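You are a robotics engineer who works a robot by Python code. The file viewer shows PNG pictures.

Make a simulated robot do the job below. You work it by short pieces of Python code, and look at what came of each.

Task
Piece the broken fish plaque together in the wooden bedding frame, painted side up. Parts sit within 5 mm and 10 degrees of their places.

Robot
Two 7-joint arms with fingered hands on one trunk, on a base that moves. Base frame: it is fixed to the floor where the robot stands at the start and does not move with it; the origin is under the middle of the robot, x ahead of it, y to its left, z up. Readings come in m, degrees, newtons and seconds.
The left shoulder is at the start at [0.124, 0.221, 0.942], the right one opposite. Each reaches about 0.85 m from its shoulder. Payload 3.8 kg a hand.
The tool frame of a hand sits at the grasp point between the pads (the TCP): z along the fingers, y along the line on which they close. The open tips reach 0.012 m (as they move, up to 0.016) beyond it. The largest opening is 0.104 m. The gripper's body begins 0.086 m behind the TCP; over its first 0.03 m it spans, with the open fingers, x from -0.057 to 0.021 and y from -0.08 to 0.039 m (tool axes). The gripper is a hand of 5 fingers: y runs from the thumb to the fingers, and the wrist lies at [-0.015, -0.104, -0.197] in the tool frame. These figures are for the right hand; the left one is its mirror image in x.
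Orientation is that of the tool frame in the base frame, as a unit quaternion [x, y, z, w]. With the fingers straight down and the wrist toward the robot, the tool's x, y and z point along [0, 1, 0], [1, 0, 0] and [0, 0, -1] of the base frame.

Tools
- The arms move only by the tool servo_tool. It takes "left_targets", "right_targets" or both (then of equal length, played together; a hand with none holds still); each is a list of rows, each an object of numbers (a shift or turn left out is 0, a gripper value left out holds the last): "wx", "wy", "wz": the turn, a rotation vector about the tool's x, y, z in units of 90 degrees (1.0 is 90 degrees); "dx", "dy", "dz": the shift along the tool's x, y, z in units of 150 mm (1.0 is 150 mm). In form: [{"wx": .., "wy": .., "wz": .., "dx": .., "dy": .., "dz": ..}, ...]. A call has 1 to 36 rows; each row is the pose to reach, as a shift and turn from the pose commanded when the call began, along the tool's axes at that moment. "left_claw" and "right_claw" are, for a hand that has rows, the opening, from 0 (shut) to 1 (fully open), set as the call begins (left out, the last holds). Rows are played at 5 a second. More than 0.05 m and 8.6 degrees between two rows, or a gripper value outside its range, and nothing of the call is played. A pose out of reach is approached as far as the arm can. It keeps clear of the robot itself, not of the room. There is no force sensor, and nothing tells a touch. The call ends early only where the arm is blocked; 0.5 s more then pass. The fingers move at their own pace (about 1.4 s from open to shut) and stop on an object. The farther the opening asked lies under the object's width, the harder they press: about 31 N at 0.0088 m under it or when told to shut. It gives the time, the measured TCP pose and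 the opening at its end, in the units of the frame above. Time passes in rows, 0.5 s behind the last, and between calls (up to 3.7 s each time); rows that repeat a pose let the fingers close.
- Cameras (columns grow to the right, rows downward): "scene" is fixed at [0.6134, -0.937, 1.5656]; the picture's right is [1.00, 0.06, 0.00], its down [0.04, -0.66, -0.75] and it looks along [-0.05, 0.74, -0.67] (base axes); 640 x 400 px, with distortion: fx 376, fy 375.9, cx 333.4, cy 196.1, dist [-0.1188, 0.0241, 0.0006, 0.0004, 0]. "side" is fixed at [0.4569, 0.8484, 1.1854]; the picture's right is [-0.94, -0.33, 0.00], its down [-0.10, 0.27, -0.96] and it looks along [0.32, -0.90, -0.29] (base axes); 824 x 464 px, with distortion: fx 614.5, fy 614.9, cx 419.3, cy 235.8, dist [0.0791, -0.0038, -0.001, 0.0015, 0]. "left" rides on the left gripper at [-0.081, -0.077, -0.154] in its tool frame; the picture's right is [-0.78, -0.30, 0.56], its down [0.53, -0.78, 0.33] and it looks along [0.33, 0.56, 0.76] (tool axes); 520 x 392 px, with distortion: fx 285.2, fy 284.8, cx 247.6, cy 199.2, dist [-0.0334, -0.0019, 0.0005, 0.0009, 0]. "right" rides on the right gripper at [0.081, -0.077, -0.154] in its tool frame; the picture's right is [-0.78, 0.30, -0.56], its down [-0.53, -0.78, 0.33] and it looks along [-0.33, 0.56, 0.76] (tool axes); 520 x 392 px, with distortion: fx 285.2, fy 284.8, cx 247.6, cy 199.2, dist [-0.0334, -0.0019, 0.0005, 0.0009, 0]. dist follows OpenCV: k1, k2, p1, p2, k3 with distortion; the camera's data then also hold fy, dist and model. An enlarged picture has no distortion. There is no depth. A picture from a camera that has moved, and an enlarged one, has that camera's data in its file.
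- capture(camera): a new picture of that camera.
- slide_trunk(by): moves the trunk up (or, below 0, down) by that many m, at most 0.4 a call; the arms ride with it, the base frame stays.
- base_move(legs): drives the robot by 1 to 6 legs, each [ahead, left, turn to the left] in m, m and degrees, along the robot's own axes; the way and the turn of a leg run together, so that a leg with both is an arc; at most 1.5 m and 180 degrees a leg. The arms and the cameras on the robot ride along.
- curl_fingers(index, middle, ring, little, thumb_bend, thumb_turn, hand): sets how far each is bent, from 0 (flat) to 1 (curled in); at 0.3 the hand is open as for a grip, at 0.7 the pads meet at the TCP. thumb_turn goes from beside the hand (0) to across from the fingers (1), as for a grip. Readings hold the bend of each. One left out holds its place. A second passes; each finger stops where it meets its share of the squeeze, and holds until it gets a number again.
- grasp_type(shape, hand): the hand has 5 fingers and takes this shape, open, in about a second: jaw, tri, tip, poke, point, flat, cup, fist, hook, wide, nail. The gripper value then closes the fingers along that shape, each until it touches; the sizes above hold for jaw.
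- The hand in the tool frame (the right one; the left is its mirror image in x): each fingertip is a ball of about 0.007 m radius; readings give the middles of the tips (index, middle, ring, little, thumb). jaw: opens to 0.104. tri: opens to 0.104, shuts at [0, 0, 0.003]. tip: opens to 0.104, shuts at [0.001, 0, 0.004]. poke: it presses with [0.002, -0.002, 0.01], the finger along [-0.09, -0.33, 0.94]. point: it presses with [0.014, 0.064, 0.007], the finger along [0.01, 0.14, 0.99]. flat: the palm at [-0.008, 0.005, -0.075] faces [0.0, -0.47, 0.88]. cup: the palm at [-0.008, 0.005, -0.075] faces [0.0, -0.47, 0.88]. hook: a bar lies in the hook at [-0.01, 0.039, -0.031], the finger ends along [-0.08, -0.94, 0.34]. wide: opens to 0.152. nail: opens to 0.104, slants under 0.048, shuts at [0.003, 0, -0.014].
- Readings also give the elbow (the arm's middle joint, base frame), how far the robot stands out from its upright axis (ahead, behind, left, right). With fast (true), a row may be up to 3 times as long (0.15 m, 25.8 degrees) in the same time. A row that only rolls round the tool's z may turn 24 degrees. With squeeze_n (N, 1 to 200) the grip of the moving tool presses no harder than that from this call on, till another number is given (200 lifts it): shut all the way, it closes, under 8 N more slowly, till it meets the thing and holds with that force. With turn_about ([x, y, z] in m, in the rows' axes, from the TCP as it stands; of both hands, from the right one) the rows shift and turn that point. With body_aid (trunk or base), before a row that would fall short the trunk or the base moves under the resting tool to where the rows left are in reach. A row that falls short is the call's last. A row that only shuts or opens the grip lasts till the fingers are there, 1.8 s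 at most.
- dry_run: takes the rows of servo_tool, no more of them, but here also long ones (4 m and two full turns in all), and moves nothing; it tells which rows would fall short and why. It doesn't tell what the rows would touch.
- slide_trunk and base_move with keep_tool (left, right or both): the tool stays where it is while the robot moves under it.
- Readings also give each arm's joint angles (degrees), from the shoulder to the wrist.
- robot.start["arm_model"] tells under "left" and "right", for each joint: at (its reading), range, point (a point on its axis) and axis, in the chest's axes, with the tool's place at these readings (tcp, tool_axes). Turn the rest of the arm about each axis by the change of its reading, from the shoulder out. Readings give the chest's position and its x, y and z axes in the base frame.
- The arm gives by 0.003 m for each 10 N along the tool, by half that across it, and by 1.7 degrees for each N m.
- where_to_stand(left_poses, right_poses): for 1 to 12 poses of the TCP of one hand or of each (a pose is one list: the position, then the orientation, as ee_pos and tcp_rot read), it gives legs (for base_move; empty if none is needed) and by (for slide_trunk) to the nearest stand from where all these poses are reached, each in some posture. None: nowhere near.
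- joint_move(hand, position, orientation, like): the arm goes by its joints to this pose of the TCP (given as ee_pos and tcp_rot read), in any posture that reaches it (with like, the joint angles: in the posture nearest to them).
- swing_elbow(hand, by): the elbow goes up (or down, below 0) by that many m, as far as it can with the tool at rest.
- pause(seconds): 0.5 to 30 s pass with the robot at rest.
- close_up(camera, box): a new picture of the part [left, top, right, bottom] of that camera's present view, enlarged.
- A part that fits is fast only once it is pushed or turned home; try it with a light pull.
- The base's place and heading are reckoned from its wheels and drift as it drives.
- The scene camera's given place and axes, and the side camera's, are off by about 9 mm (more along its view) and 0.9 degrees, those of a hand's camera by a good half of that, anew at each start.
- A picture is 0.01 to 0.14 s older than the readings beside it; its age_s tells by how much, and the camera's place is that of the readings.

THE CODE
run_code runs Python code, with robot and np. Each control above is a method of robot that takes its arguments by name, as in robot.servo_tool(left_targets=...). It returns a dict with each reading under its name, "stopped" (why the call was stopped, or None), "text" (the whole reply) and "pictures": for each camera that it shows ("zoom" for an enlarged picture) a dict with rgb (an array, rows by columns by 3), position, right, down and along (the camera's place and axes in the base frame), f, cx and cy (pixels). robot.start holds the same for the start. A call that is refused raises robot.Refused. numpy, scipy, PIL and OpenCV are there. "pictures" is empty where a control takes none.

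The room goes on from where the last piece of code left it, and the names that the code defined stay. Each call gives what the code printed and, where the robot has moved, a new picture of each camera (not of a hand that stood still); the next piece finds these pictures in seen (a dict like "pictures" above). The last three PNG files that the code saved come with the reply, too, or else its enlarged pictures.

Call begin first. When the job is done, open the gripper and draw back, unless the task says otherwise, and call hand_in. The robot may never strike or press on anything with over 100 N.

Request:
begin()

```text
The code runs in /workdir/runs/start0.
time: 0.0
left_ee_pos: [0.5516, 0.0955, 1.091]
left_tcp_rot: [0.707, 0.707, 0.001, 0.0]
left_gripper_width: 0.1038
left_shape: jaw
left_bend: [0.3, 0.3, 0.3, 0.3, 0.3, 0.97]
left_fingertips: [[-0.0062, 0.0573, 0.0034], [0.0108, 0.0589, 0.0043], [0.0279, 0.0599, 0.0005], [0.0427, 0.0568, -0.0192], [0.0002, -0.059, 0.002]]
left_joint angles: [136.9, 27.8, -57.2, 88.5, 75.5, -115.2, 53.9]
left_elbow: [0.366, 0.3325, 1.0637]
right_ee_pos: [0.3994, -0.2411, 1.1148]
right_tcp_rot: [0.707, 0.707, -0.001, -0.001]
right_gripper_width: 0.1037
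right_shape: jaw
right_bend: [0.3, 0.3, 0.3, 0.3, 0.3, 0.97]
right_fingertips: [[0.0061, 0.0578, 0.0026], [-0.0102, 0.0589, 0.0047], [-0.0279, 0.0593, -0.0004], [-0.0433, 0.0565, -0.0188], [-0.0009, -0.0579, 0.0015]]
right_joint angles: [164.5, 62.5, -72.7, 109.1, 106.8, -115.2, 51.3]
right_elbow: [0.2163, -0.4638, 1.0689]
trunk travel left (down, up): [-0.054, 0.402]
robot x, y, heading: [-0.0004, -0.0006, -0.2]
stands out: [0.628, 0.316, 0.414, 0.54]
chest position: [0.0874, -0.0002, 0.9576]
chest axes: [[0.9134, 0.0, -0.4071], [0.0, 1.0, 0.0], [0.4071, 0.0, 0.9134]]
at 0 s; pictures: scene, right, left, side
```

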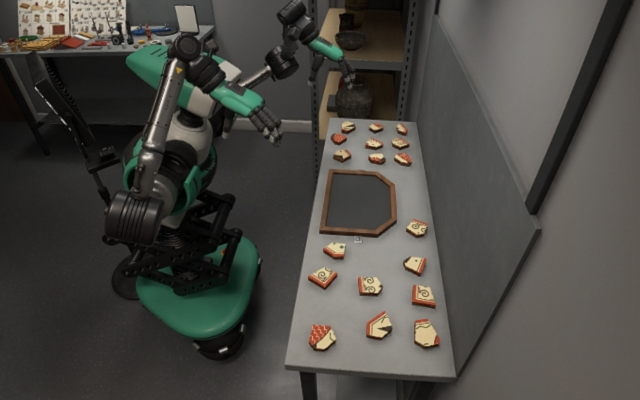

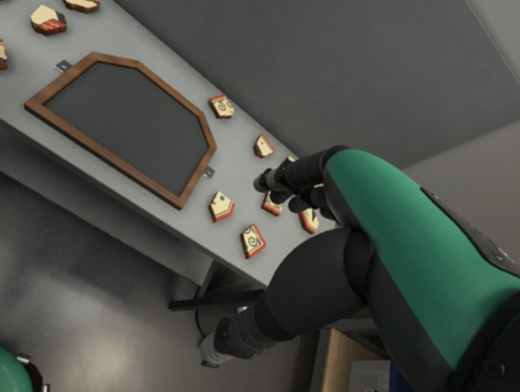

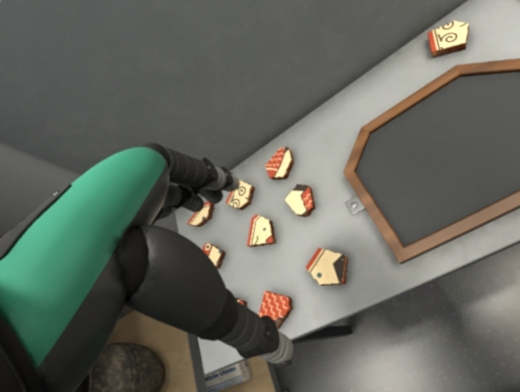

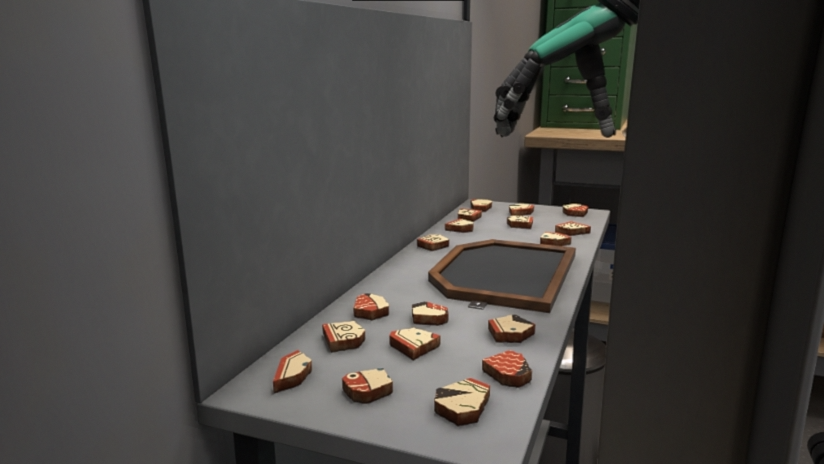

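```python
import json
print(robot.start.keys())
for k,v in robot.start['pictures'].items():
    print(k, {kk:(vv if kk!='rgb' else vv.shape) for kk,vv in v.items()})
print(robot.start['arm_model'])
r=robot.close_up(camera='scene', box=[280,200,470,380])
print(r['text'])
r=robot.close_up(camera='scene', box=[300,110,440,250])
r=robot.close_up(camera='side', box=[250,270,570,440])
```

```text
dict_keys(['stopped', 'text', 'time', 'left_ee_pos', 'left_tcp_rot', 'left_gripper_width', 'left_shape', 'left_bend', 'left_fingertips', 'left_joint angles', 'left_elbow', 'right_ee_pos', 'right_tcp_rot', 'right_gripper_width', 'right_shape', 'right_bend', 'right_fingertips', 'right_joint angles', 'right_elbow', 'trunk travel left (down, up)', 'robot x, y, heading', 'stands out', 'chest position', 'chest axes', 'pictures', 'arm_model'])
scene {'position': array([ 0.6134, -0.937 ,  1.5656]), 'right': array([0.998 , 0.0629, 0.    ]), 'down': array([ 0.0419, -0.6644, -0.7462]), 'along': array([-0.0469,  0.7447, -0.6657]), 'f': 376.0, 'cx': 333.4, 'cy': 196.1, 'fy': 375.9, 'dist': array([-0.1188,  0.0241,  0.0006,  0.0004,  0.    ]), 'model': 'radial', 'age_s': 0.017, 'rgb': (400, 640, 3)}
right {'position': array([ 0.3233, -0.1583,  1.2689]), 'right': array([ 0.2958, -0.7763,  0.5565]), 'down': array([-0.7777, -0.534 , -0.3315]), 'along': array([ 0.5546, -0.3348, -0.7618]), 'f': 285.2, 'cx': 247.6, 'cy': 199.2, 'fy': 284.8, 'dist': array([-0.0334, -0.0019,  0.0005,  0.0009,  0.    ]), 'model': 'radial', 'age_s': 0.015, 'rgb': (392, 520, 3)}
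left {'position': array([0.4737, 0.0139, 1.2454]), 'right': array([-0.2963, -0.7755, -0.5576]), 'down': array([-0.7767,  0.5353, -0.3319]), 'along': array([ 0.5559,  0.3348, -0.7608]), 'f': 285.2, 'cx': 247.6, 'cy': 199.2, 'fy': 284.8, 'dist': array([-0.0334, -0.0019,  0.0005,  0.0009,  0.    ]), 'model': 'radial', 'age_s': 0.032, 'rgb': (392, 520, 3)}
side {'position': array([0.4569, 0.8484, 1.1854]), 'right': array([-0.9431, -0.3325,  0.    ]), 'down': array([-0.0961,  0.2727, -0.9573]), 'along': array([ 0.3183, -0.9028, -0.2891]), 'f': 614.5, 'cx': 419.3, 'cy': 235.8, 'fy': 614.9, 'dist': array([ 0.0791, -0.0038, -0.001 ,  0.0015,  0.    ]), 'model': 'radial', 'age_s': 0.017, 'rgb': (464, 824, 3)}
{'left': {'at': [136.94, 27.77, -57.18, 88.51, 75.51, -115.17, 53.86], 'range': [[-66.0, 170.0], [-23.0, 147.0], [-147.0, 147.0], [2.0, 144.0], [-164.0, 164.0], [-115.0, 115.0], [-172.0, 172.0]], 'point': [[0.0396, 0.1521, 0.0001], [0.0396, 0.2211, 0.0001], [0.0925, 0.262, 0.0568], [0.2121, 0.3352, 0.2084], [0.2182, 0.2728, 0.2976], [0.1929, 0.1098, 0.4476], [0.2411, 0.1098, 0.421]], 'axis': [[0.0, -1.0, 0.0], [-0.7309, 0.0, 0.6825], [-0.6039, -0.4659, -0.6467], [0.7866, -0.4796, -0.389], [0.1132, 0.7312, -0.6727], [-0.3909, -0.5897, -0.7067], [-0.8749, -0.0005, 0.4843]], 'slides': [False, False, False, False, False, False, False], 'tcp': [0.3687, 0.0949, 0.31], 'tool_axes': [[-0.0004, 1.0, 0.0004], [0.9133, 0.0002, 0.4072], [0.4072, 0.0005, -0.9133]]}, 'right': {'at': [164.46, 62.52, -72.66, 109.08, 106.77, -115.17, 51.31], 'range': [[-66.0, 170.0], [-23.0, 147.0], [-147.0, 147.0], [2.0, 144.0], [-164.0, 164.0], [-115.0, 115.0], [-172.0, 172.0]], 'point': [[0.0396, -0.152, 0.0001], [0.0396, -0.2211, 0.0001], [0.0504, -0.2988, 0.0391], [0.0738, -0.4671, 0.1565], [0.0664, -0.4135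, 0.2512], [0.0447, -0.256, 0.4075], [0.0928, -0.2559, 0.3809]], 'axis': [[0.0, -1.0, 0.0], [0.9635, 0.0, -0.2675], [0.1234, -0.8871, 0.4447], [-0.9905, -0.1375, 0.0007], [-0.0976, 0.7064, 0.7011], [0.3785, -0.6252, 0.6826], [0.8745, 0.0, -0.4849]], 'slides': [False, False, False, False, False, False, False], 'tcp': [0.2203, -0.2409, 0.2698], 'tool_axes': [[0.0, 1.0, 0.0001], [0.9136, 0.0, 0.4066], [0.4066, 0.0001, -0.9136]]}}
2.11 times; it has an f, cx and cy of its own
at 0 s; pictures: 002_zoom.png, 003_zoom.png, 004_zoom.png
```

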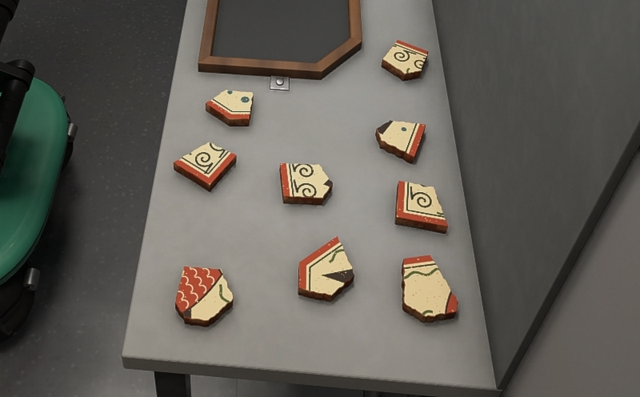

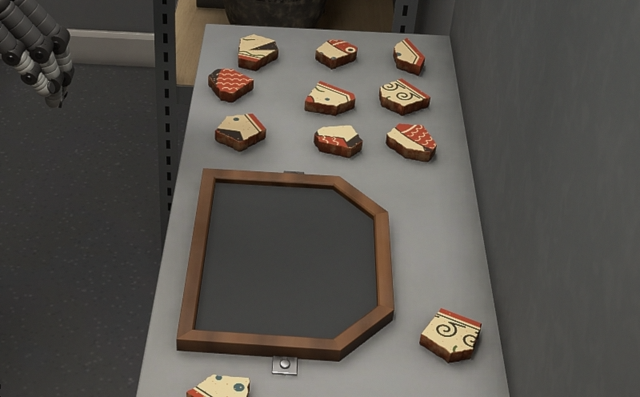

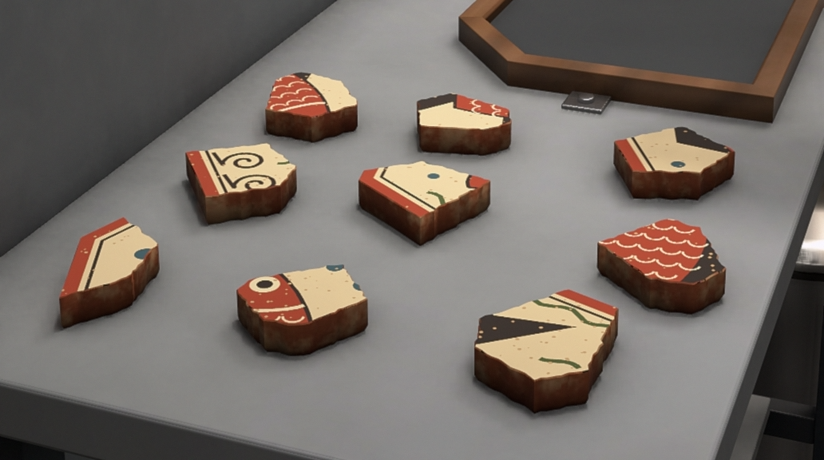

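```python
import time, os, cv2, pickle
from scipy.spatial.transform import Rotation as Rot
from scipy.optimize import least_squares
from PIL import Image
print(os.getcwd(), os.listdir('.'), os.cpu_count())
np.set_printoptions(precision=4, suppress=True, linewidth=160)
def camR(p): return np.stack([p['right'],p['down'],p['along']],1)
def Kof(p): return np.array([[p['f'],0,p['cx']],[0,p.get('fy',p['f']),p['cy']],[0,0,1.]])
def distof(p):
    d=p.get('dist',None)
    return np.zeros(5) if d is None else np.array(d,float)
def rays(p,uv):
    uv=np.array(uv,float).reshape(-1,1,2)
    n=cv2.undistortPointsIter(uv,Kof(p),distof(p),None,None,(cv2.TERM_CRITERIA_COUNT,30,1e-9)).reshape(-1,2)
    d=np.c_[n,np.ones(len(n))]@camR(p).T
    return d/np.linalg.norm(d,axis=1,keepdims=True)
def onplane(p,uv,z):
    d=rays(p,uv); t=(z-p['position'][2])/d[:,2]
    return p['position']+d*t[:,None]
def proj(p,X):
    X=np.array(X,float).reshape(-1,3)
    c=(X-p['position'])@camR(p)
    x=c[:,0]/c[:,2]; y=c[:,1]/c[:,2]
    k1,k2,p1,p2,k3=distof(p); r2=x*x+y*y
    s=1+k1*r2+k2*r2*r2+k3*r2**3
    xd=x*s+2*p1*x*y+p2*(r2+2*x*x); yd=y*s+p1*(r2+2*y*y)+2*p2*x*y
    K=Kof(p)
    return np.c_[K[0,0]*xd+K[0,2],K[1,1]*yd+K[1,2]]
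def tri(obs):
    A=np.zeros((3,3)); b=np.zeros(3)
    for p,uv in obs:
        d=rays(p,uv)[0]; M=np.eye(3)-np.outer(d,d); A+=M; b+=M@p['position']
    return np.linalg.solve(A,b)
P=robot.start['pictures']
# frame outer corners (top)
print(tri([(P['scene'],(319,231)),(P['right'],(181,207)),(P['side'],(576,247))]))
print(tri([(P['scene'],(329,170)),(P['right'],(25,104)),(P['left'],(400,262)),(P['side'],(550,303))]))
print(tri([(P['scene'],(358,239)),(P['right'],(209,173))]))
print(tri([(P['left'],(354,206)),(P['right'],(63,66)),(P['side'],(478,304))]))
print(r['pictures']['zoom'].keys())
```

```text
/workdir/runs/start0 ['now.json', '.link', '.new', '.mark', '.shown', 'printed.txt', 'pics'] 2
[ 0.5403 -0.2482  0.8369]
[0.5494 0.0222 0.8359]
[ 0.6423 -0.2617  0.819 ]
[0.6528 0.0382 0.8317]
dict_keys(['position', 'right', 'down', 'along', 'f', 'cx', 'cy', 'age_s', 'rgb'])
at 0 s; pictures: none, as the robot has not moved
```

```python
import inspect
from scipy.spatial.transform import Slerp
S={'last':robot.start}
def upd(r):
    if 'left_ee_pos' in r: S['last']=r
    return r
def meas(h,r=None):
    r=r or S['last']
    return np.array(r[h+'_ee_pos'],float), Rot.from_quat(r[h+'_tcp_rot']).as_matrix()
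CMD={h:meas(h) for h in('left','right')}
def sync(h=None):
    for k in ([h] if h else ['left','right']): CMD[k]=meas(k)
R0=np.array([[0,1,0],[1,0,0],[0,0,-1.]])
def Rz(a): return Rot.from_euler('z',a,degrees=True).as_matrix()
def Rdown(yaw): return Rz(yaw)@R0
def mkrows(p0,Ra,way,step=0.04,astep=8.0):
    rows=[]; pc,Rc=p0,Ra; poses=[]
    for w in way:
        p,R=w[0],w[1]; st=w[2] if len(w)>2 else step
        p=np.array(p,float); R=Rc if R is None else R
        rv=Rot.from_matrix(Rc.T@R).as_rotvec()
        n=max(1,int(np.ceil(max(np.linalg.norm(p-pc)/st,np.degrees(np.linalg.norm(rv))/astep)-1e-9)))
        for i in range(1,n+1):
            poses.append((pc+(p-pc)*i/n, Rc@Rot.from_rotvec(rv*i/n).as_matrix()))
        pc,Rc=p,R
    return poses
def torows(p0,Ra,poses):
    rows=[]
    for p,R in poses:
        d=Ra.T@(p-p0)/0.15; w=np.degrees(Rot.from_matrix(Ra.T@R).as_rotvec())/90
        rows.append(dict(dx=float(d[0]),dy=float(d[1]),dz=float(d[2]),wx=float(w[0]),wy=float(w[1]),wz=float(w[2])))
    return rows
def dry(h,way):
    p0,Ra=CMD[h]
    poses=[(np.array(w[0],float),w[1]) for w in way]
    return robot.dry_run(**{h+'_targets':torows(p0,Ra,poses)})
CAMT={'right':dict(p=np.array([0.081,-0.077,-0.154])),'left':dict(p=np.array([-0.081,-0.077,-0.154]))}
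for h in CAMT:
    p,R=meas(h); pic=P[h]
    CAMT[h]['R']=R.T@camR(pic); print(h,R.T@(pic['position']-p)); print(CAMT[h]['R'])
def camdown_pose(h,campos,yaw,frac=1.0):
    a=CAMT[h]['R'][:,2]; Rb=Rdown(yaw); aw=Rb@a
    ax=np.cross(aw,[0,0,-1.]); ang=np.arcsin(np.linalg.norm(ax))
    R=Rot.from_rotvec(ax/np.linalg.norm(ax)*ang*frac).as_matrix()@Rb
    return np.array(campos)-R@CAMT[h]['p'],R
for h,c in (('right',(0.66,-0.4,1.15)),('right',(0.66,-0.12,1.15)),('left',(0.66,0.2,1.15))):
    p,R=camdown_pose(h,c,0); print(h,p, p+R@np.array([-0.015,-0.104,-0.197])); print(dry(h,[(p,R)])['text'])
```

```text
right [ 0.0828 -0.0765 -0.1539]
[[-0.7763 -0.534  -0.3348]
 [ 0.2942 -0.7768  0.5568]
 [-0.5573  0.3337  0.7602]]
left [-0.0814 -0.0777 -0.1546]
[[-0.7763  0.5348  0.3337]
 [-0.2971 -0.7772  0.5548]
 [ 0.5561  0.3316  0.7621]]
right [ 0.6291 -0.4161  0.9629] [ 0.6515 -0.5071  1.1656]
right hand would fall short: row 1 (row 1: joint 6 at its end (1 is at the shoulder); short by 0.018 m and 2.0 degrees; no clear posture reaches the last pose from here; it does with the base 0.1 m ahead and 0.0 to the left; it does with the tool turned by [15.0, -18.0, -19.0] degrees about the base axes; with body_aid the robot looks for a place from which the rows are in reach)
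right fingertips at the last pose, as now bent (base frame): [[0.676, -0.403, 0.931], [0.675, -0.419, 0.924], [0.675, -0.436, 0.922], [0.683, -0.457, 0.932], [0.58, -0.422, 0.995]]
right [ 0.6291 -0.1361  0.9629] [ 0.6515 -0.2271  1.1656]
every row is in reach
right fingertips at the last pose, as now bent (base frame): [[0.676, -0.123, 0.931], [0.675, -0.139, 0.924], [0.675, -0.156, 0.922], [0.683, -0.177, 0.932], [0.58, -0.142, 0.995]]
left [0.6296 0.2164 0.9629] [0.6546 0.279  1.1757]
every row is in reach
left fingertips at the last pose, as now bent (base frame): [[0.676, 0.203, 0.931], [0.674, 0.218, 0.924], [0.676, 0.236, 0.92], [0.682, 0.256, 0.932], [0.579, 0.221, 0.994]]
at 0 s; pictures: scene, side
```

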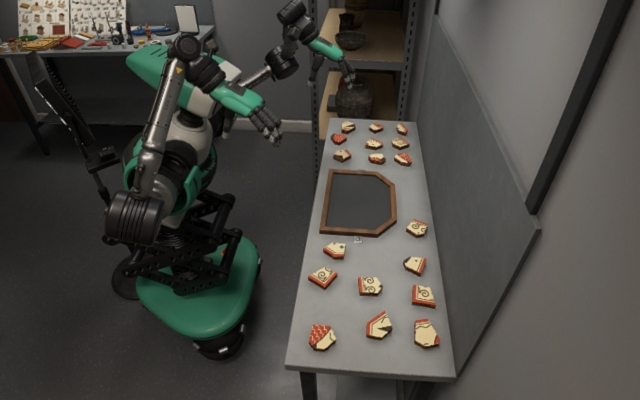

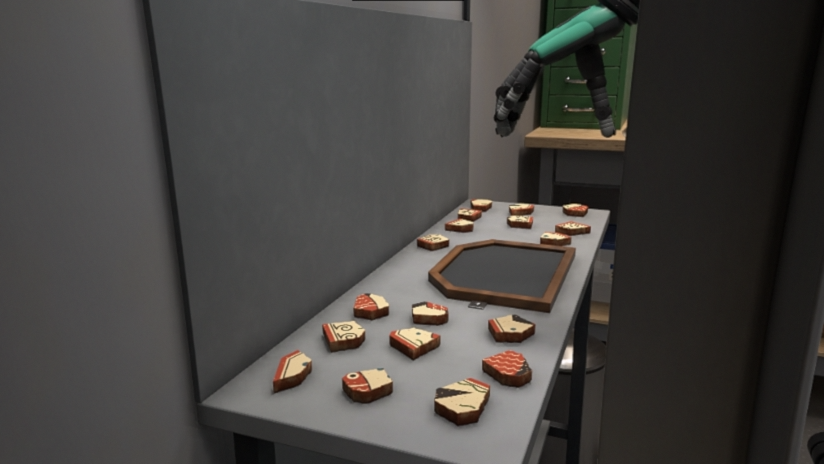

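```python
r=upd(robot.slide_trunk(by=0.2)); print(r['text']); sync()
print(onplane(P['scene'],[(258,275),(245,310),(262,260)],0.15))
print(onplane(P['scene'],[(286,365),(454,377),(415,122),(331,119)],0.82))
print(onplane(P['side'],[(198,403),(470,199),(610,210),(535,460)],0.82))
```

```text
time: 3.1
left_ee_pos: [0.554, 0.0938, 1.2928]
left_tcp_rot: [0.707, 0.707, 0.001, 0.001]
left_gripper_width: 0.1038
left_shape: jaw
left_bend: [0.3, 0.3, 0.3, 0.3, 0.3, 0.97]
left_fingertips: [[-0.0062, 0.0573, 0.0034], [0.0108, 0.0589, 0.0043], [0.0279, 0.0599, 0.0005], [0.0427, 0.0568, -0.0192], [0.0002, -0.059, 0.002]]
left_joint angles: [104.1, 17.4, -44.2, 77.5, 51.7, -114.2, 40.0]
left_elbow: [0.319, 0.2878, 1.2455]
right_ee_pos: [0.4014, -0.2411, 1.3165]
right_tcp_rot: [0.707, 0.707, 0.0, -0.001]
right_gripper_width: 0.1037
right_shape: jaw
right_bend: [0.3, 0.3, 0.3, 0.3, 0.3, 0.97]
right_fingertips: [[0.0061, 0.0578, 0.0026], [-0.0102, 0.0589, 0.0047], [-0.0279, 0.0593, -0.0004], [-0.0433, 0.0565, -0.0188], [-0.0009, -0.0579, 0.0015]]
right_joint angles: [119.4, 57.4, -55.0, 106.6, 89.5, -114.4, 46.9]
right_elbow: [0.1954, -0.453, 1.2695]
trunk travel left (down, up): [-0.254, 0.202]
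robot x, y, heading: [-0.0001, -0.0006, -0.2]
stands out: [0.629, 0.316, 0.367, 0.531]
chest position: [0.0032, 0.0004, 1.1871]
chest axes: [[0.9944, 0.0, -0.1053], [0.0, 1.0, 0.0], [0.1053, 0.0, 0.9944]]
[[ 0.2007  0.0787  0.15  ]
 [ 0.1822 -0.1076  0.15  ]
 [ 0.2018  0.1671  0.15  ]]
[[ 0.4976 -0.6192  0.82  ]
 [ 0.8337 -0.6262  0.82  ]
 [ 0.8493  0.3477  0.82  ]
 [ 0.5231  0.3469  0.82  ]]
[[ 0.877   0.3723  0.82  ]
 [ 0.8451 -0.6431  0.82  ]
 [ 0.5041 -0.6409  0.82  ]
 [ 0.5195  0.349   0.82  ]]
at 3 s; pictures: scene, right, left, side
```

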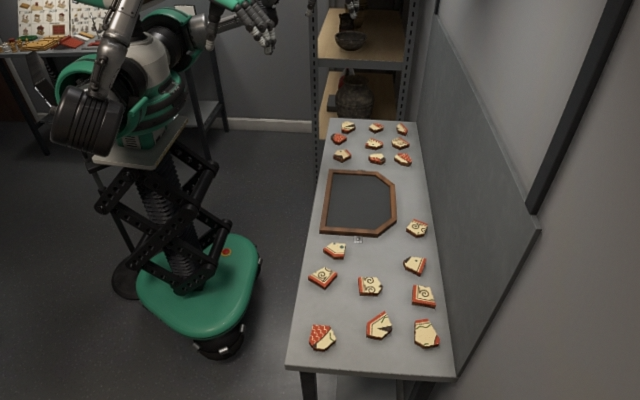

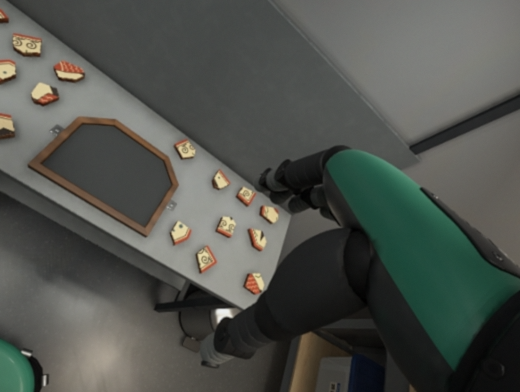

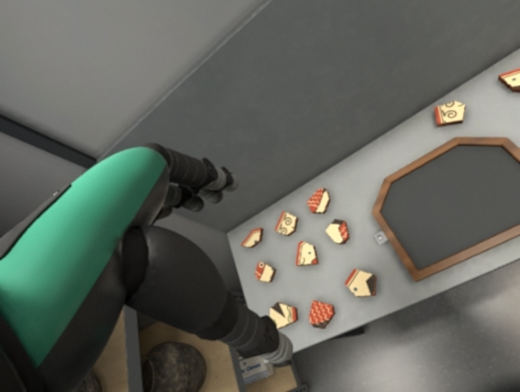

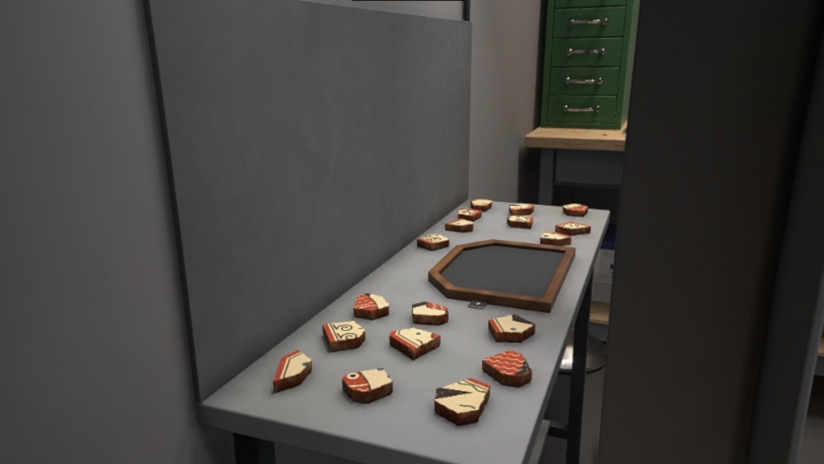

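```python
AM=robot.start['arm_model']
def rod(a,t):
    K=np.array([[0,-a[2],a[1]],[a[2],0,-a[0]],[-a[1],a[0],0]])
    return np.eye(3)+np.sin(t)*K+(1-np.cos(t))*K@K
ARM={h:dict(at=np.radians(AM[h]['at']),rng=np.radians(AM[h]['range']),pt=np.array(AM[h]['point']),ax=np.array([np.array(a)/np.linalg.norm(a) for a in AM[h]['axis']]),tcp=np.array(AM[h]['tcp']),R=np.array(AM[h]['tool_axes']).T) for h in AM}
def fk(h,q):
    A=ARM[h]; R=np.eye(3); t=np.zeros(3); pts=[];axs=[]
    for i in range(7):
        pts.append(R@A['pt'][i]+t); axs.append(R@A['ax'][i])
        Ri=rod(A['ax'][i],q[i]-A['at'][i]); ti=A['pt'][i]-Ri@A['pt'][i]
        t=R@ti+t; R=R@Ri
    return R@A['tcp']+t, R@A['R'], np.array(pts), np.array(axs)
def chest(r=None):
    r=r or S['last']; return np.array(r['chest position']), np.array(r['chest axes']).T
def rotvec(R):
    c=np.clip((np.trace(R)-1)/2,-1,1); a=np.arccos(c); v=np.array([R[2,1]-R[1,2],R[0,2]-R[2,0],R[1,0]-R[0,1]])
    s=np.linalg.norm(v)
    return v/s*a if s>1e-9 else np.zeros(3)
def ik(h,p,R,q0,ch=None,margin=np.radians(4),it=60):
    cp,cR=ch or chest(); pt=cR.T@(p-cp); Rt=cR.T@R
    lo=ARM[h]['rng'][:,0]+margin; hi=ARM[h]['rng'][:,1]-margin
    lo=lo.copy(); lo[3]=np.radians(15)
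    q=np.clip(q0,lo,hi)
    for k in range(it):
        x,Rx,pts,axs=fk(h,q)
        e=np.r_[pt-x,0.3*rotvec(Rt@Rx.T)]
        if np.linalg.norm(e)<3e-4: return q,True
        J=np.r_[np.cross(axs,x-pts).T,0.3*axs.T]
        free=np.ones(7,bool)
        for _ in range(3):
            Jf=J*free; dq=Jf.T@np.linalg.solve(Jf@Jf.T+2e-4*np.eye(6),e)
            bad=((q<=lo+1e-9)&(dq<0))|((q>=hi-1e-9)&(dq>0))
            if not bad.any(): break
            free&=~bad
        m=np.abs(dq).max()
        if m>0.4: dq*=0.4/m
        q=np.clip(q+dq,lo,hi)
    return q,False
for h in ('left','right'):
    x,R,_,_=fk(h,np.radians(S['last'][h+'_joint angles'])); cp,cR=chest(); print(cR@x+cp, meas(h)[0])
def yawrange(h,p,ch):
    q0=np.radians(S['last'][h+'_joint angles'])
    for y0 in (0,30,-30,60,-60):
        q,ok=ik(h,np.array(p),Rdown(y0),q0,ch,it=100)
        if ok: break
    if not ok: return None
    out=[]
    for s in(-1,1):
        qq=q; y=y0
        while abs(y)<200:
            qn,ok=ik(h,np.array(p),Rdown(y+s*10),qq,ch)
            if not ok: break
            qq=qn; y+=s*10
        out.append(y)
    return out
t0=time.time()
cp,cR=chest()
for bx in (0.1,0.15,0.2):
    ch=(cp+np.array([bx,-0.12,0]),cR); print('base',bx)
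    for h,pts in (('right',[(0.57,-0.2),(0.74,-0.05),(0.57,0.0),(0.78,-0.55),(0.56,-0.55)]),('left',[(0.57,-0.2),(0.74,-0.2),(0.57,0.0),(0.8,0.28),(0.57,0.28)])):
        print(h,[(p,yawrange(h,(*p,0.835),ch)) for p in pts])
print(time.time()-t0)
```

```text
[0.5542 0.0945 1.2925] [0.554  0.0938 1.2928]
[ 0.4022 -0.2406  1.3164] [ 0.4014 -0.2411  1.3165]
base 0.1
right [((0.57, -0.2), None), ((0.74, -0.05), None), ((0.57, 0.0), None), ((0.78, -0.55), None), ((0.56, -0.55), None)]
left [((0.57, -0.2), None), ((0.74, -0.2), None), ((0.57, 0.0), None), ((0.8, 0.28), None), ((0.57, 0.28), None)]
base 0.15
right [((0.57, -0.2), None), ((0.74, -0.05), None), ((0.57, 0.0), None), ((0.78, -0.55), None), ((0.56, -0.55), None)]
left [((0.57, -0.2), None), ((0.74, -0.2), None), ((0.57, 0.0), None), ((0.8, 0.28), None), ((0.57, 0.28), None)]
base 0.2
right [((0.57, -0.2), None), ((0.74, -0.05), None), ((0.57, 0.0), None), ((0.78, -0.55), None), ((0.56, -0.55), None)]
left [((0.57, -0.2), None), ((0.74, -0.2), None), ((0.57, 0.0), None), ((0.8, 0.28), None), ((0.57, 0.28), None)]
11.745320558547974
at 3 s; pictures: none, as the robot has not moved
```

```python
def ortho(R):
    u,s,vt=np.linalg.svd(R); return u@vt
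for h in ARM: ARM[h]['R']=ortho(ARM[h]['R'])
def chest(r=None):
    r=r or S['last']; return np.array(r['chest position']), ortho(np.array(r['chest axes']).T)
def rotvec(R):
    v=np.array([R[2,1]-R[1,2],R[0,2]-R[2,0],R[1,0]-R[0,1]])/2
    s=np.linalg.norm(v); a=np.arctan2(s,(np.trace(R)-1)/2)
    return v/s*a if s>1e-9 else np.zeros(3)
t0=time.time()
cp,cR=chest()
for bx in (0.1,0.15,0.2):
    ch=(cp+np.array([bx,-0.12,0]),cR); print('base',bx)
    for h,pts in (('right',[(0.57,-0.2),(0.74,-0.05),(0.57,0.0),(0.78,-0.55),(0.56,-0.55)]),('left',[(0.57,-0.2),(0.74,-0.2),(0.57,0.0),(0.8,0.28),(0.57,0.28)])):
        print(h,[(p,yawrange(h,(*p,0.835),ch)) for p in pts])
print(time.time()-t0)
```

```text
base 0.1
right [((0.57, -0.2), [-100, 200]), ((0.74, -0.05), [-30, 60]), ((0.57, 0.0), [-60, 140]), ((0.78, -0.55), [-70, 20]), ((0.56, -0.55), [-150, 170])]
left [((0.57, -0.2), [-160, 80]), ((0.74, -0.2), [-60, 20]), ((0.57, 0.0), [-200, 100]), ((0.8, 0.28), [-10, 60]), ((0.57, 0.28), [-170, 140])]
base 0.15
right [((0.57, -0.2), [-80, 200]), ((0.74, -0.05), [-50, 90]), ((0.57, 0.0), [-70, 170]), ((0.78, -0.55), [-100, 40]), ((0.56, -0.55), [-140, 180])]
left [((0.57, -0.2), [-200, 90]), ((0.74, -0.2), [-90, 40]), ((0.57, 0.0), [-200, 90]), ((0.8, 0.28), [-40, 90]), ((0.57, 0.28), [-180, 130])]
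base 0.2
right [((0.57, -0.2), [-70, 200]), ((0.74, -0.05), [-60, 120]), ((0.57, 0.0), [-70, 200]), ((0.78, -0.55), [-120, 70]), ((0.56, -0.55), [-130, 180])]
left [((0.57, -0.2), [-200, 70]), ((0.74, -0.2), [-120, 60]), ((0.57, 0.0), [-200, 70]), ((0.8, 0.28), [-60, 120]), ((0.57, 0.28), [-200, 120])]
4.111542701721191
at 3 s; pictures: none, as the robot has not moved
```

```python
def move(h,way,claw=None,step=0.04,astep=8.0,hold=0,quiet=False,**kw):
    p0,Ra=CMD[h]
    poses=mkrows(p0,Ra,way,step,astep)
    poses+= [poses[-1]]*hold
    first=True; r=None
    while poses:
        chunk,poses=poses[:36],poses[36:]
        p0,Ra=CMD[h]
        a={h+'_targets':torows(p0,Ra,chunk)}
        if claw is not None and first: a[h+'_claw']=float(claw)
        a.update(kw); first=False
        r=upd(robot.servo_tool(**a))
        CMD[h]=chunk[-1]
        if r['stopped']:
            print('STOPPED',r['stopped']); sync(h); break
    pm,Rm=meas(h)
    e=pm-CMD[h][0]; ea=np.degrees(rotvec(Rm@CMD[h][1].T))
    if not quiet: print(h,'t',r['time'],'pos',pm,'err mm',np.round(e*1000,1),'rot',np.round(ea,1),'w',r[h+'_gripper_width'],'q',r[h+'_joint angles'])
    return r
r=move('left',[((0.38,0.24,1.12),Rdown(0))])
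r=move('right',[((0.38,-0.24,1.12),Rdown(0))])
print(r['text'])
r=upd(robot.base_move(legs=[[0.2,-0.12,0]])); print(r['text']); sync()
```

```text
left t 5.9 pos [0.3761 0.2414 1.1164] err mm [-3.9  1.4 -3.6] rot [ 0.1  0.1 -0. ] w 0.1038 q [88.0, 83.1, -50.8, 140.1, 82.5, -90.1, 55.2]
right t 7.8 pos [ 0.378  -0.2409  1.1188] err mm [-2.  -0.9 -1.2] rot [-0.   0.2  0. ] w 0.1036 q [102.5, 83.8, -65.7, 139.8, 83.3, -88.4, 55.4]
time: 7.8
left_ee_pos: [0.3756, 0.2409, 1.1168]
left_tcp_rot: [0.707, 0.707, 0.001, 0.0]
left_gripper_width: 0.1038
left_shape: jaw
left_bend: [0.3, 0.3, 0.3, 0.3, 0.3, 0.97]
left_fingertips: [[-0.0062, 0.0573, 0.0034], [0.0108, 0.0589, 0.0043], [0.0279, 0.0599, 0.0005], [0.0427, 0.0568, -0.0192], [0.0002, -0.059, 0.002]]
left_joint angles: [86.5, 82.9, -49.2, 140.1, 82.5, -90.4, 55.2]
left_elbow: [0.1028, 0.5099, 1.1858]
right_ee_pos: [0.378, -0.2409, 1.1188]
right_tcp_rot: [0.707, 0.707, -0.001, -0.001]
right_gripper_width: 0.1036
right_shape: jaw
right_bend: [0.3, 0.3, 0.3, 0.3, 0.3, 0.97]
right_fingertips: [[0.0061, 0.0578, 0.0026], [-0.0102, 0.0589, 0.0047], [-0.0279, 0.0593, -0.0004], [-0.0433, 0.0565, -0.0188], [-0.0009, -0.0579, 0.0015]]
right_joint angles: [102.5, 83.8, -65.7, 139.8, 83.3, -88.4, 55.4]
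right_elbow: [0.096, -0.5086, 1.1982]
right joints allow a turn about the tool's z of: [130.0, -210.0]
trunk travel left (down, up): [-0.254, 0.202]
robot x, y, heading: [-0.0004, -0.0006, -0.2]
stands out: [0.453, 0.316, 0.577, 0.576]
chest position: [0.001, 0.0002, 1.1836]
chest axes: [[0.9943, 0.0, -0.1063], [0.0, 1.0, 0.0001], [0.1063, -0.0001, 0.9943]]
time: 10.1
left_ee_pos: [0.5731, 0.1229, 1.117]
left_tcp_rot: [0.706, 0.708, 0.0, 0.0]
left_gripper_width: 0.1038
left_shape: jaw
left_bend: [0.3, 0.3, 0.3, 0.3, 0.3, 0.97]
left_fingertips: [[-0.0062, 0.0573, 0.0034], [0.0108, 0.0589, 0.0043], [0.0279, 0.0599, 0.0005], [0.0427, 0.0568, -0.0192], [0.0002, -0.059, 0.002]]
left_joint angles: [86.5, 82.9, -49.2, 140.1, 82.5, -90.4, 55.2]
left_elbow: [0.2996, 0.3918, 1.1894]
right_ee_pos: [0.5764, -0.3584, 1.1188]
right_tcp_rot: [0.707, 0.707, 0.0, 0.0]
right_gripper_width: 0.1036
right_shape: jaw
right_bend: [0.3, 0.3, 0.3, 0.3, 0.3, 0.97]
right_fingertips: [[0.0061, 0.0578, 0.0026], [-0.0102, 0.0589, 0.0047], [-0.0279, 0.0593, -0.0004], [-0.0433, 0.0565, -0.0188], [-0.0009, -0.0579, 0.0015]]
right_joint angles: [102.4, 83.9, -65.7, 139.7, 83.3, -88.4, 55.2]
right_elbow: [0.2964, -0.6252, 1.2011]
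trunk travel left (down, up): [-0.256, 0.2]
robot x, y, heading: [0.197, -0.1164, 0.1]
stands out: [0.452, 0.377, 0.578, 0.575]
chest position: [0.1992, -0.1173, 1.1854]
chest axes: [[0.9944, 0.0007, -0.1052], [-0.0008, 1.0, -0.001], [0.1052, 0.0011, 0.9944]]
at 10 s; pictures: scene, right, left, side
```

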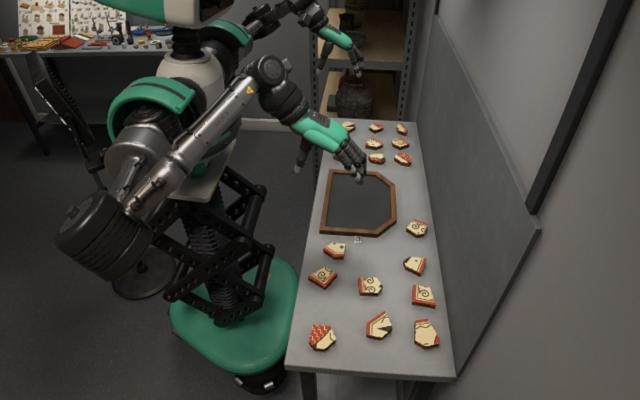

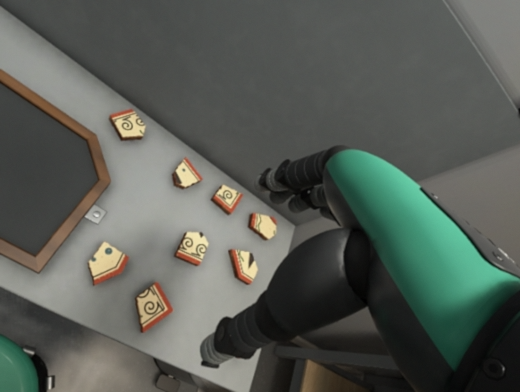

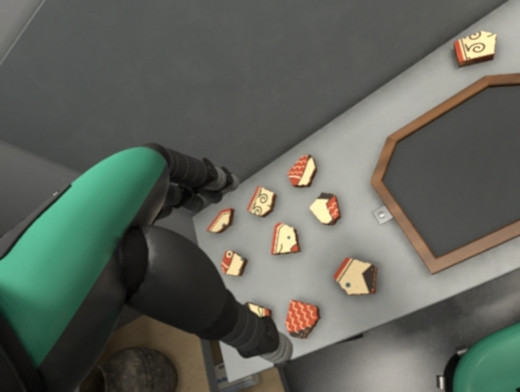

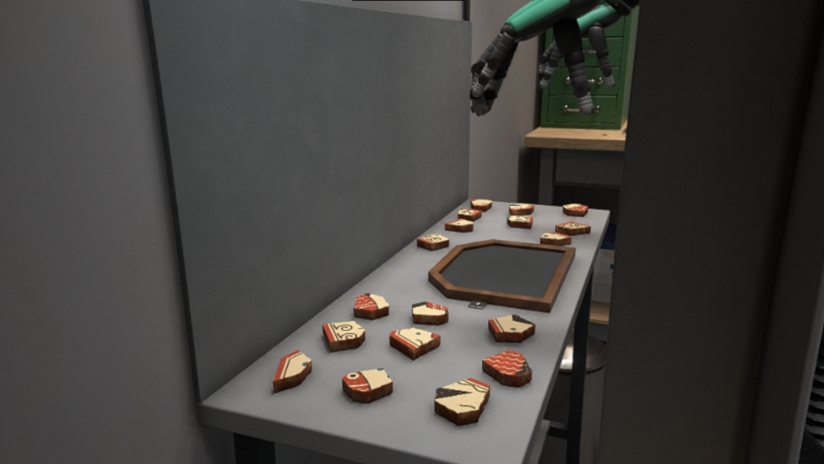

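```python
px={'A':(336,248),'B':(322,275),'C':(321,335),'D':(370,284),'E':(379,324),'F':(416,227),'G':(415,264),'H':(423,294),'I':(426,332),
    'J':(342,154),'K':(339,138),'L':(348,126),'M':(376,157),'N':(373,143),'O':(376,127),'P':(403,157),'Q':(401,142),'R':(402,128)}
POS={k:onplane(P['scene'],[v],0.836)[0] for k,v in px.items()}
for k in POS: print(k,POS[k])
def viewpose(h,campos,yaw=0,tilt=30):
    R=Rdown(yaw)@Rot.from_euler('x',tilt,degrees=True).as_matrix()
    return np.array(campos)-R@CAMT[h]['p'],R
p,R=viewpose('right',(0.66,-0.42,1.15)); print(p,R@np.array([0,0.5,0.866]))
print(dry('right',[(p,R)])['text'])
p2,R2=viewpose('left',(0.68,0.19,1.15)); print(p2)
print(dry('left',[(p2,R2)])['text'])
```

```text
A [ 0.581  -0.3172  0.836 ]
B [ 0.5527 -0.4028  0.836 ]
C [ 0.5635 -0.5566  0.836 ]
D [ 0.6661 -0.4216  0.836 ]
E [ 0.6848 -0.5238  0.836 ]
F [ 0.7911 -0.2312  0.836 ]
G [ 0.7766 -0.3569  0.836 ]
H [ 0.7871 -0.4428  0.836 ]
I [ 0.7838 -0.5379  0.836 ]
J [0.5774 0.0918 0.836 ]
K [0.5623 0.1888 0.836 ]
L [0.5914 0.2723 0.836 ]
M [0.6905 0.0822 0.836 ]
N [0.682  0.1649 0.836 ]
O [0.695  0.2723 0.836 ]
P [0.7803 0.0884 0.836 ]
Q [0.7803 0.1783 0.836 ]
R [0.7911 0.2725 0.836 ]
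[ 0.6497 -0.501   0.9781] [ 0.  0. -1.]
every row is in reach
right fingertips at the last pose, as now bent (base frame): [[0.699, -0.495, 0.945], [0.699, -0.512, 0.944], [0.701, -0.529, 0.947], [0.709, -0.544, 0.964], [0.598, -0.502, 1.004]]
[0.6697 0.271  0.9781]
every row is in reach
left fingertips at the last pose, as now bent (base frame): [[0.721, 0.263, 0.947], [0.721, 0.28, 0.945], [0.724, 0.297, 0.948], [0.731, 0.312, 0.966], [0.62, 0.269, 1.006]]
at 10 s; pictures: scene, side
```

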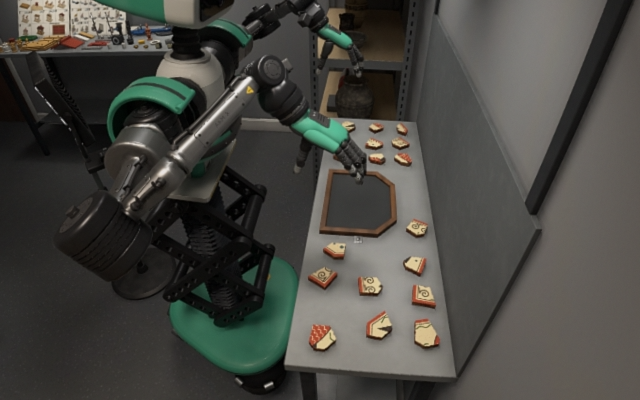

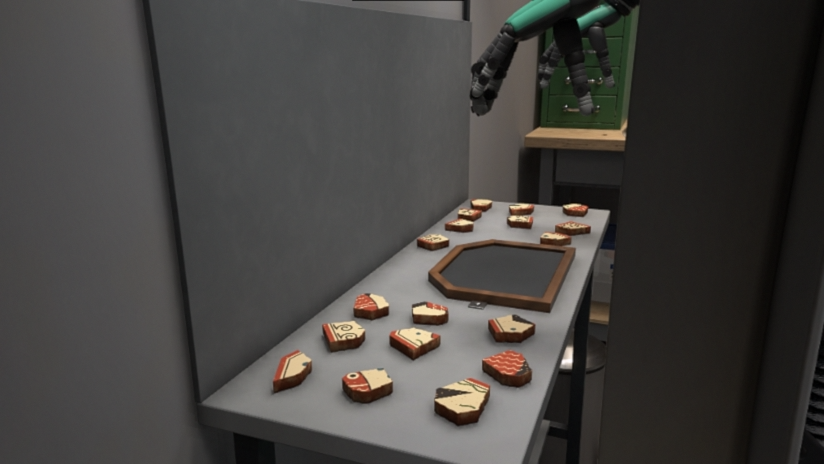

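```python
r=move('right',[(p,R)],hold=2)
r2=move('left',[(p2,R2)],hold=2)
c=robot.capture(camera='right'); print(c['text']); print(c.keys())
print({k:v for k,v in c['pictures']['right'].items() if k!='rgb'})
print({k:v for k,v in r['pictures']['right'].items() if k!='rgb'} if r['pictures'] else None)
pc=c['pictures']['right']
uv=proj(pc,POS['D'])[0]; print(uv)
z=robot.close_up(camera='right',box=[int(uv[0]-52),int(uv[1]-39),int(uv[0]+52),int(uv[1]+39)]); print(z['text'])
print({k:(v if k!='rgb' else v.shape) for k,v in z['pictures']['zoom'].items()})
```

```text
right t 12.0 pos [ 0.6512 -0.5029  0.9759] err mm [ 1.5 -1.9 -2.2] rot [0.1 0.3 0.1] w 0.1036 q [86.8, 74.4, -76.1, 96.8, 85.7, -88.8, 21.8]
left t 14.0 pos [0.6693 0.2696 0.9791] err mm [-0.4 -1.4  1. ] rot [-0.2 -0.2  0. ] w 0.1038 q [74.8, 69.6, -60.0, 92.0, 80.8, -93.3, 19.5]
taken
dict_keys(['stopped', 'text', 'taken', 'pictures'])
{'position': array([ 0.6623, -0.4214,  1.1474]), 'right': array([ 0.5372, -0.7754,  0.3318]), 'down': array([-0.8374, -0.5372,  0.1005]), 'along': array([ 0.1003, -0.3319, -0.938 ]), 'f': 285.2, 'cx': 247.6, 'cy': 199.2, 'fy': 284.8, 'dist': array([-0.0334, -0.0019,  0.0005,  0.0009,  0.    ]), 'model': 'radial', 'age_s': 0.027}
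None
[149.5798 165.9246]
4.90 times; it has an f, cx and cy of its own
{'position': array([ 0.6623, -0.4214,  1.1474]), 'right': array([ 0.5372, -0.7754,  0.3318]), 'down': array([-0.8374, -0.5372,  0.1005]), 'along': array([ 0.1003, -0.3319, -0.938 ]), 'f': 1398.3, 'cx': 748.4, 'cy': 366.1, 'age_s': 0.027, 'rgb': (392, 520, 3)}
at 14 s; pictures: scene, right, left, side, 021_zoom.png
```

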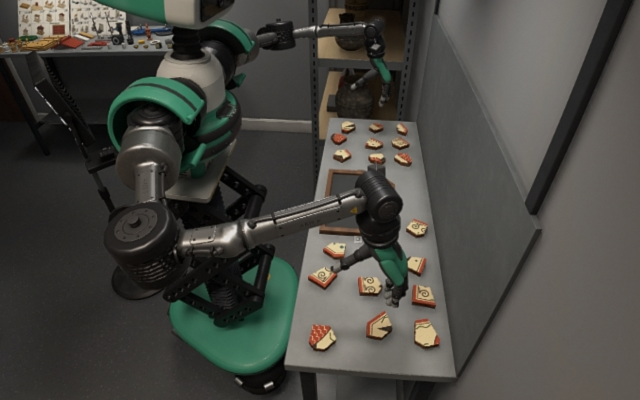

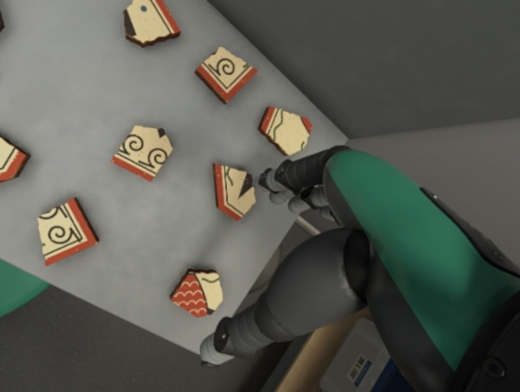

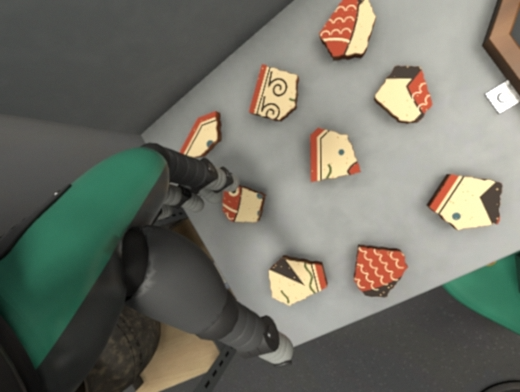

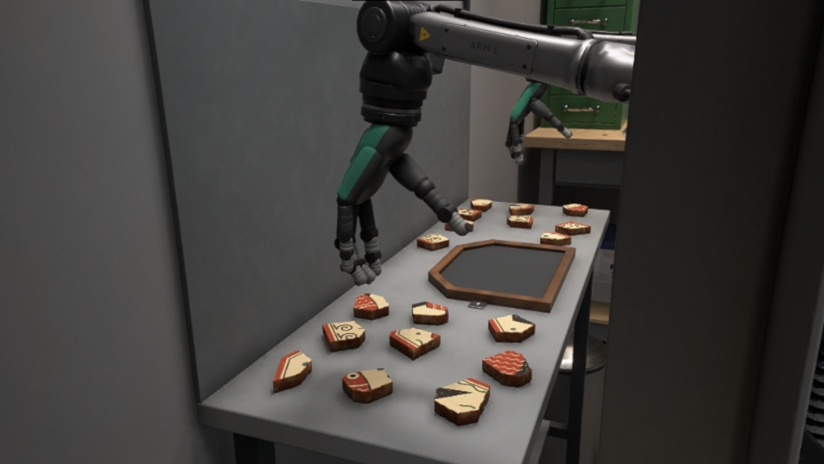

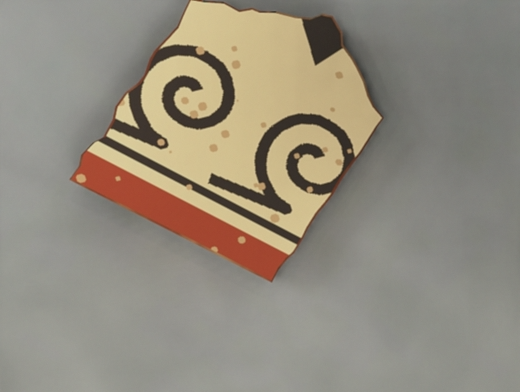

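```python
pl=robot.capture(camera='left')['pictures']['left']
for k,uv in {'B':(66,231),'C':(197,291),'D':(143,153),'E':(235,190),'G':(151,18),'H':(226,73),'I':(286,130)}.items():
    n=onplane(pc,[uv],0.836)[0]; print(k,n-POS[k]); POS[k]=n
for k,uv in {'J':(467,202),'K':(380,269),'L':(297,279),'M':(404,94),'N':(333,154),'O':(243,204),'P':(347,27),'Q':(274,93),'R':(202,135)}.items():
    n=onplane(pl,[uv],0.836)[0]; print(k,n-POS[k]); POS[k]=n
POS['A'][:2]+=[0.008,0.008]; POS['F'][:2]+=[0.008,0.008]
def handmask(h):
    m=np.zeros((392,520),np.uint8)
    poly=np.array([(250,175),(290,150),(345,138),(420,175),(520,260),(520,392),(300,392),(215,372),(192,360),(200,325),(250,295),(290,235),(255,200)])
    if h=='left': poly=np.array([(495-x,y) for x,y in poly]); poly[poly[:,0]<0,0]=0
    cv2.fillPoly(m,[poly.astype(np.int32)],1); return m
HM={h:handmask(h) for h in('left','right')}
def zoom_at(h,pic,X,rad=0.045):
    X=np.array(X,float); an=np.linspace(0,2*np.pi,16,endpoint=False)
    uv=proj(pic,X+np.c_[rad*np.cos(an),rad*np.sin(an),0*an])
    H,W=pic['rgb'].shape[:2]
    c=(uv.min(0)+uv.max(0))/2; sz=uv.max(0)-uv.min(0)
    hh=max(sz[1],sz[0]*H/W,H/6)/2; hw=hh*W/H
    box=np.array([c[0]-hw,c[1]-hh,c[0]+hw,c[1]+hh])
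    box[[0,2]]+=max(0,-box[0])-max(0,box[2]-W); box[[1,3]]+=max(0,-box[1])-max(0,box[3]-H)
    box=np.clip(box,0,[W,H,W,H])
    return robot.close_up(camera=h,box=[int(round(b)) for b in box])['pictures']['zoom']
def visible(h,pic,X,rad=0.035):
    an=np.linspace(0,2*np.pi,12,endpoint=False)
    Xs=np.array(X)+np.c_[rad*np.cos(an),rad*np.sin(an),0*an]
    c=(Xs-pic['position'])@camR(pic)
    if (c[:,2]<0.05).any() or (np.abs(c[:,:2]/c[:,2:])>1.1).any(): return False
    uv=proj(pic,Xs)
    if (uv<0).any() or (uv[:,0]>=519).any() or (uv[:,1]>=391).any(): return False
    return not HM[h][uv[:,1].astype(int),uv[:,0].astype(int)].any()
VIEWS=[]
def shoot(h,keys=None,tag=''):
    pic=robot.capture(camera=h)['pictures'][h]
    v=dict(h=h,pic=pic,zoom={},tag=tag,meas=meas(h),cmd=CMD[h],q=S['last'][h+'_joint angles'],chest=chest())
    for k in (keys or POS):
        if visible(h,pic,POS[k]): v['zoom'][k]=zoom_at(h,pic,POS[k])
    VIEWS.append(v); return v
t0=time.time()
for k in 'DEIHGFABC':
    c=POS[k].copy(); c[0]=min(c[0],0.745); c[2]=1.13
    move('right',[viewpose('right',c)],hold=2)
    v=shoot('right',tag=k); print(k,list(v['zoom']),time.time()-t0)
```

```text
B [0.0162 0.0112 0.    ]
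C [0.0127 0.0165 0.    ]
D [0.0074 0.0124 0.    ]
E [0.0112 0.0111 0.    ]
G [0.0134 0.015  0.    ]
H [0.009  0.0113 0.    ]
I [0.0064 0.0128 0.    ]
J [0.0143 0.0249 0.    ]
K [0.0103 0.0291 0.    ]
L [0.0122 0.029  0.    ]
M [0.0192 0.0243 0.    ]
N [ 0.0177  0.0273 -0.    ]
O [0.0149 0.0354 0.    ]
P [0.018  0.0228 0.    ]
Q [0.0118 0.0284 0.    ]
R [0.0173 0.0322 0.    ]
right t 14.9 pos [ 0.6639 -0.493   0.9561] err mm [ 0.7 -2.8 -2. ] rot [0.1 0.3 0.1] w 0.1036 q [85.1, 71.6, -76.8, 95.0, 84.3, -86.6, 22.8]
D ['B', 'D', 'H'] 4.818547010421753
right t 16.2 pos [ 0.6878 -0.5928  0.9563] err mm [ 2.1  0.9 -1.8] rot [0.1 0.3 0.2] w 0.1036 q [87.2, 70.0, -78.1, 74.5, 85.8, -85.7, 4.1]
E ['C', 'E', 'I'] 10.447497129440308
right t 17.3 pos [ 0.7346 -0.6052  0.958 ] err mm [-0.1  0.9 -0.1] rot [0.1 0.3 0.1] w 0.1036 q [89.0, 58.4, -77.2, 55.9, 83.7, -86.6, -3.2]
I ['C', 'E', 'H', 'I'] 16.622238397598267
right t 18.6 pos [ 0.7357 -0.5129  0.9556] err mm [ 1.  -0.4 -2.5] rot [0.1 0.3 0.1] w 0.1036 q [88.0, 58.2, -78.1, 71.7, 83.0, -86.6, 12.8]
H ['D', 'E', 'G', 'H'] 23.509318590164185
right t 20.0 pos [ 0.7362 -0.4226  0.9572] err mm [ 1.5  0.3 -0.9] rot [0.1 0.3 0.1] w 0.1036 q [89.0, 53.2, -79.8, 80.0, 82.1, -87.5, 26.1]
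G ['B', 'D', 'F', 'G'] 30.577502012252808
right t 21.3 pos [ 0.7348 -0.3041  0.9581] err mm [ 0.1  0.1 -0. ] rot [0.1 0.3 0.1] w 0.1036 q [89.6, 41.7, -80.9, 83.3, 80.3, -88.9, 40.8]
F ['A', 'F'] 36.402461528778076
right t 23.0 pos [ 0.5798 -0.3928  0.9555] err mm [ 1.2 -2.6 -2.6] rot [0.1 0.3 0.1] w 0.1036 q [85.4, 77.0, -78.8, 121.9, 83.6, -86.8, 44.6]
A ['A', 'B', 'H'] 44.28641986846924
right t 24.1 pos [ 0.558  -0.4744  0.9574] err mm [-0.6 -1.8 -0.7] rot [0.1 0.3 0.1] w 0.1036 q [83.3, 90.0, -77.3, 120.8, 86.6, -83.9, 30.9]
B ['A', 'B', 'D', 'I'] 53.39479732513428
right t 25.6 pos [ 0.5686 -0.6185  0.9562] err mm [ 2.7  2.5 -1.9] rot [0.1 0.3 0.2] w 0.1036 q [80.3, 94.5, -75.4, 99.3, 90.6, -81.9, 4.9]
C ['C', 'E'] 59.48021650314331
at 26 s; pictures: scene, right, side, 066_zoom.png, 069_zoom.png, 070_zoom.png
```

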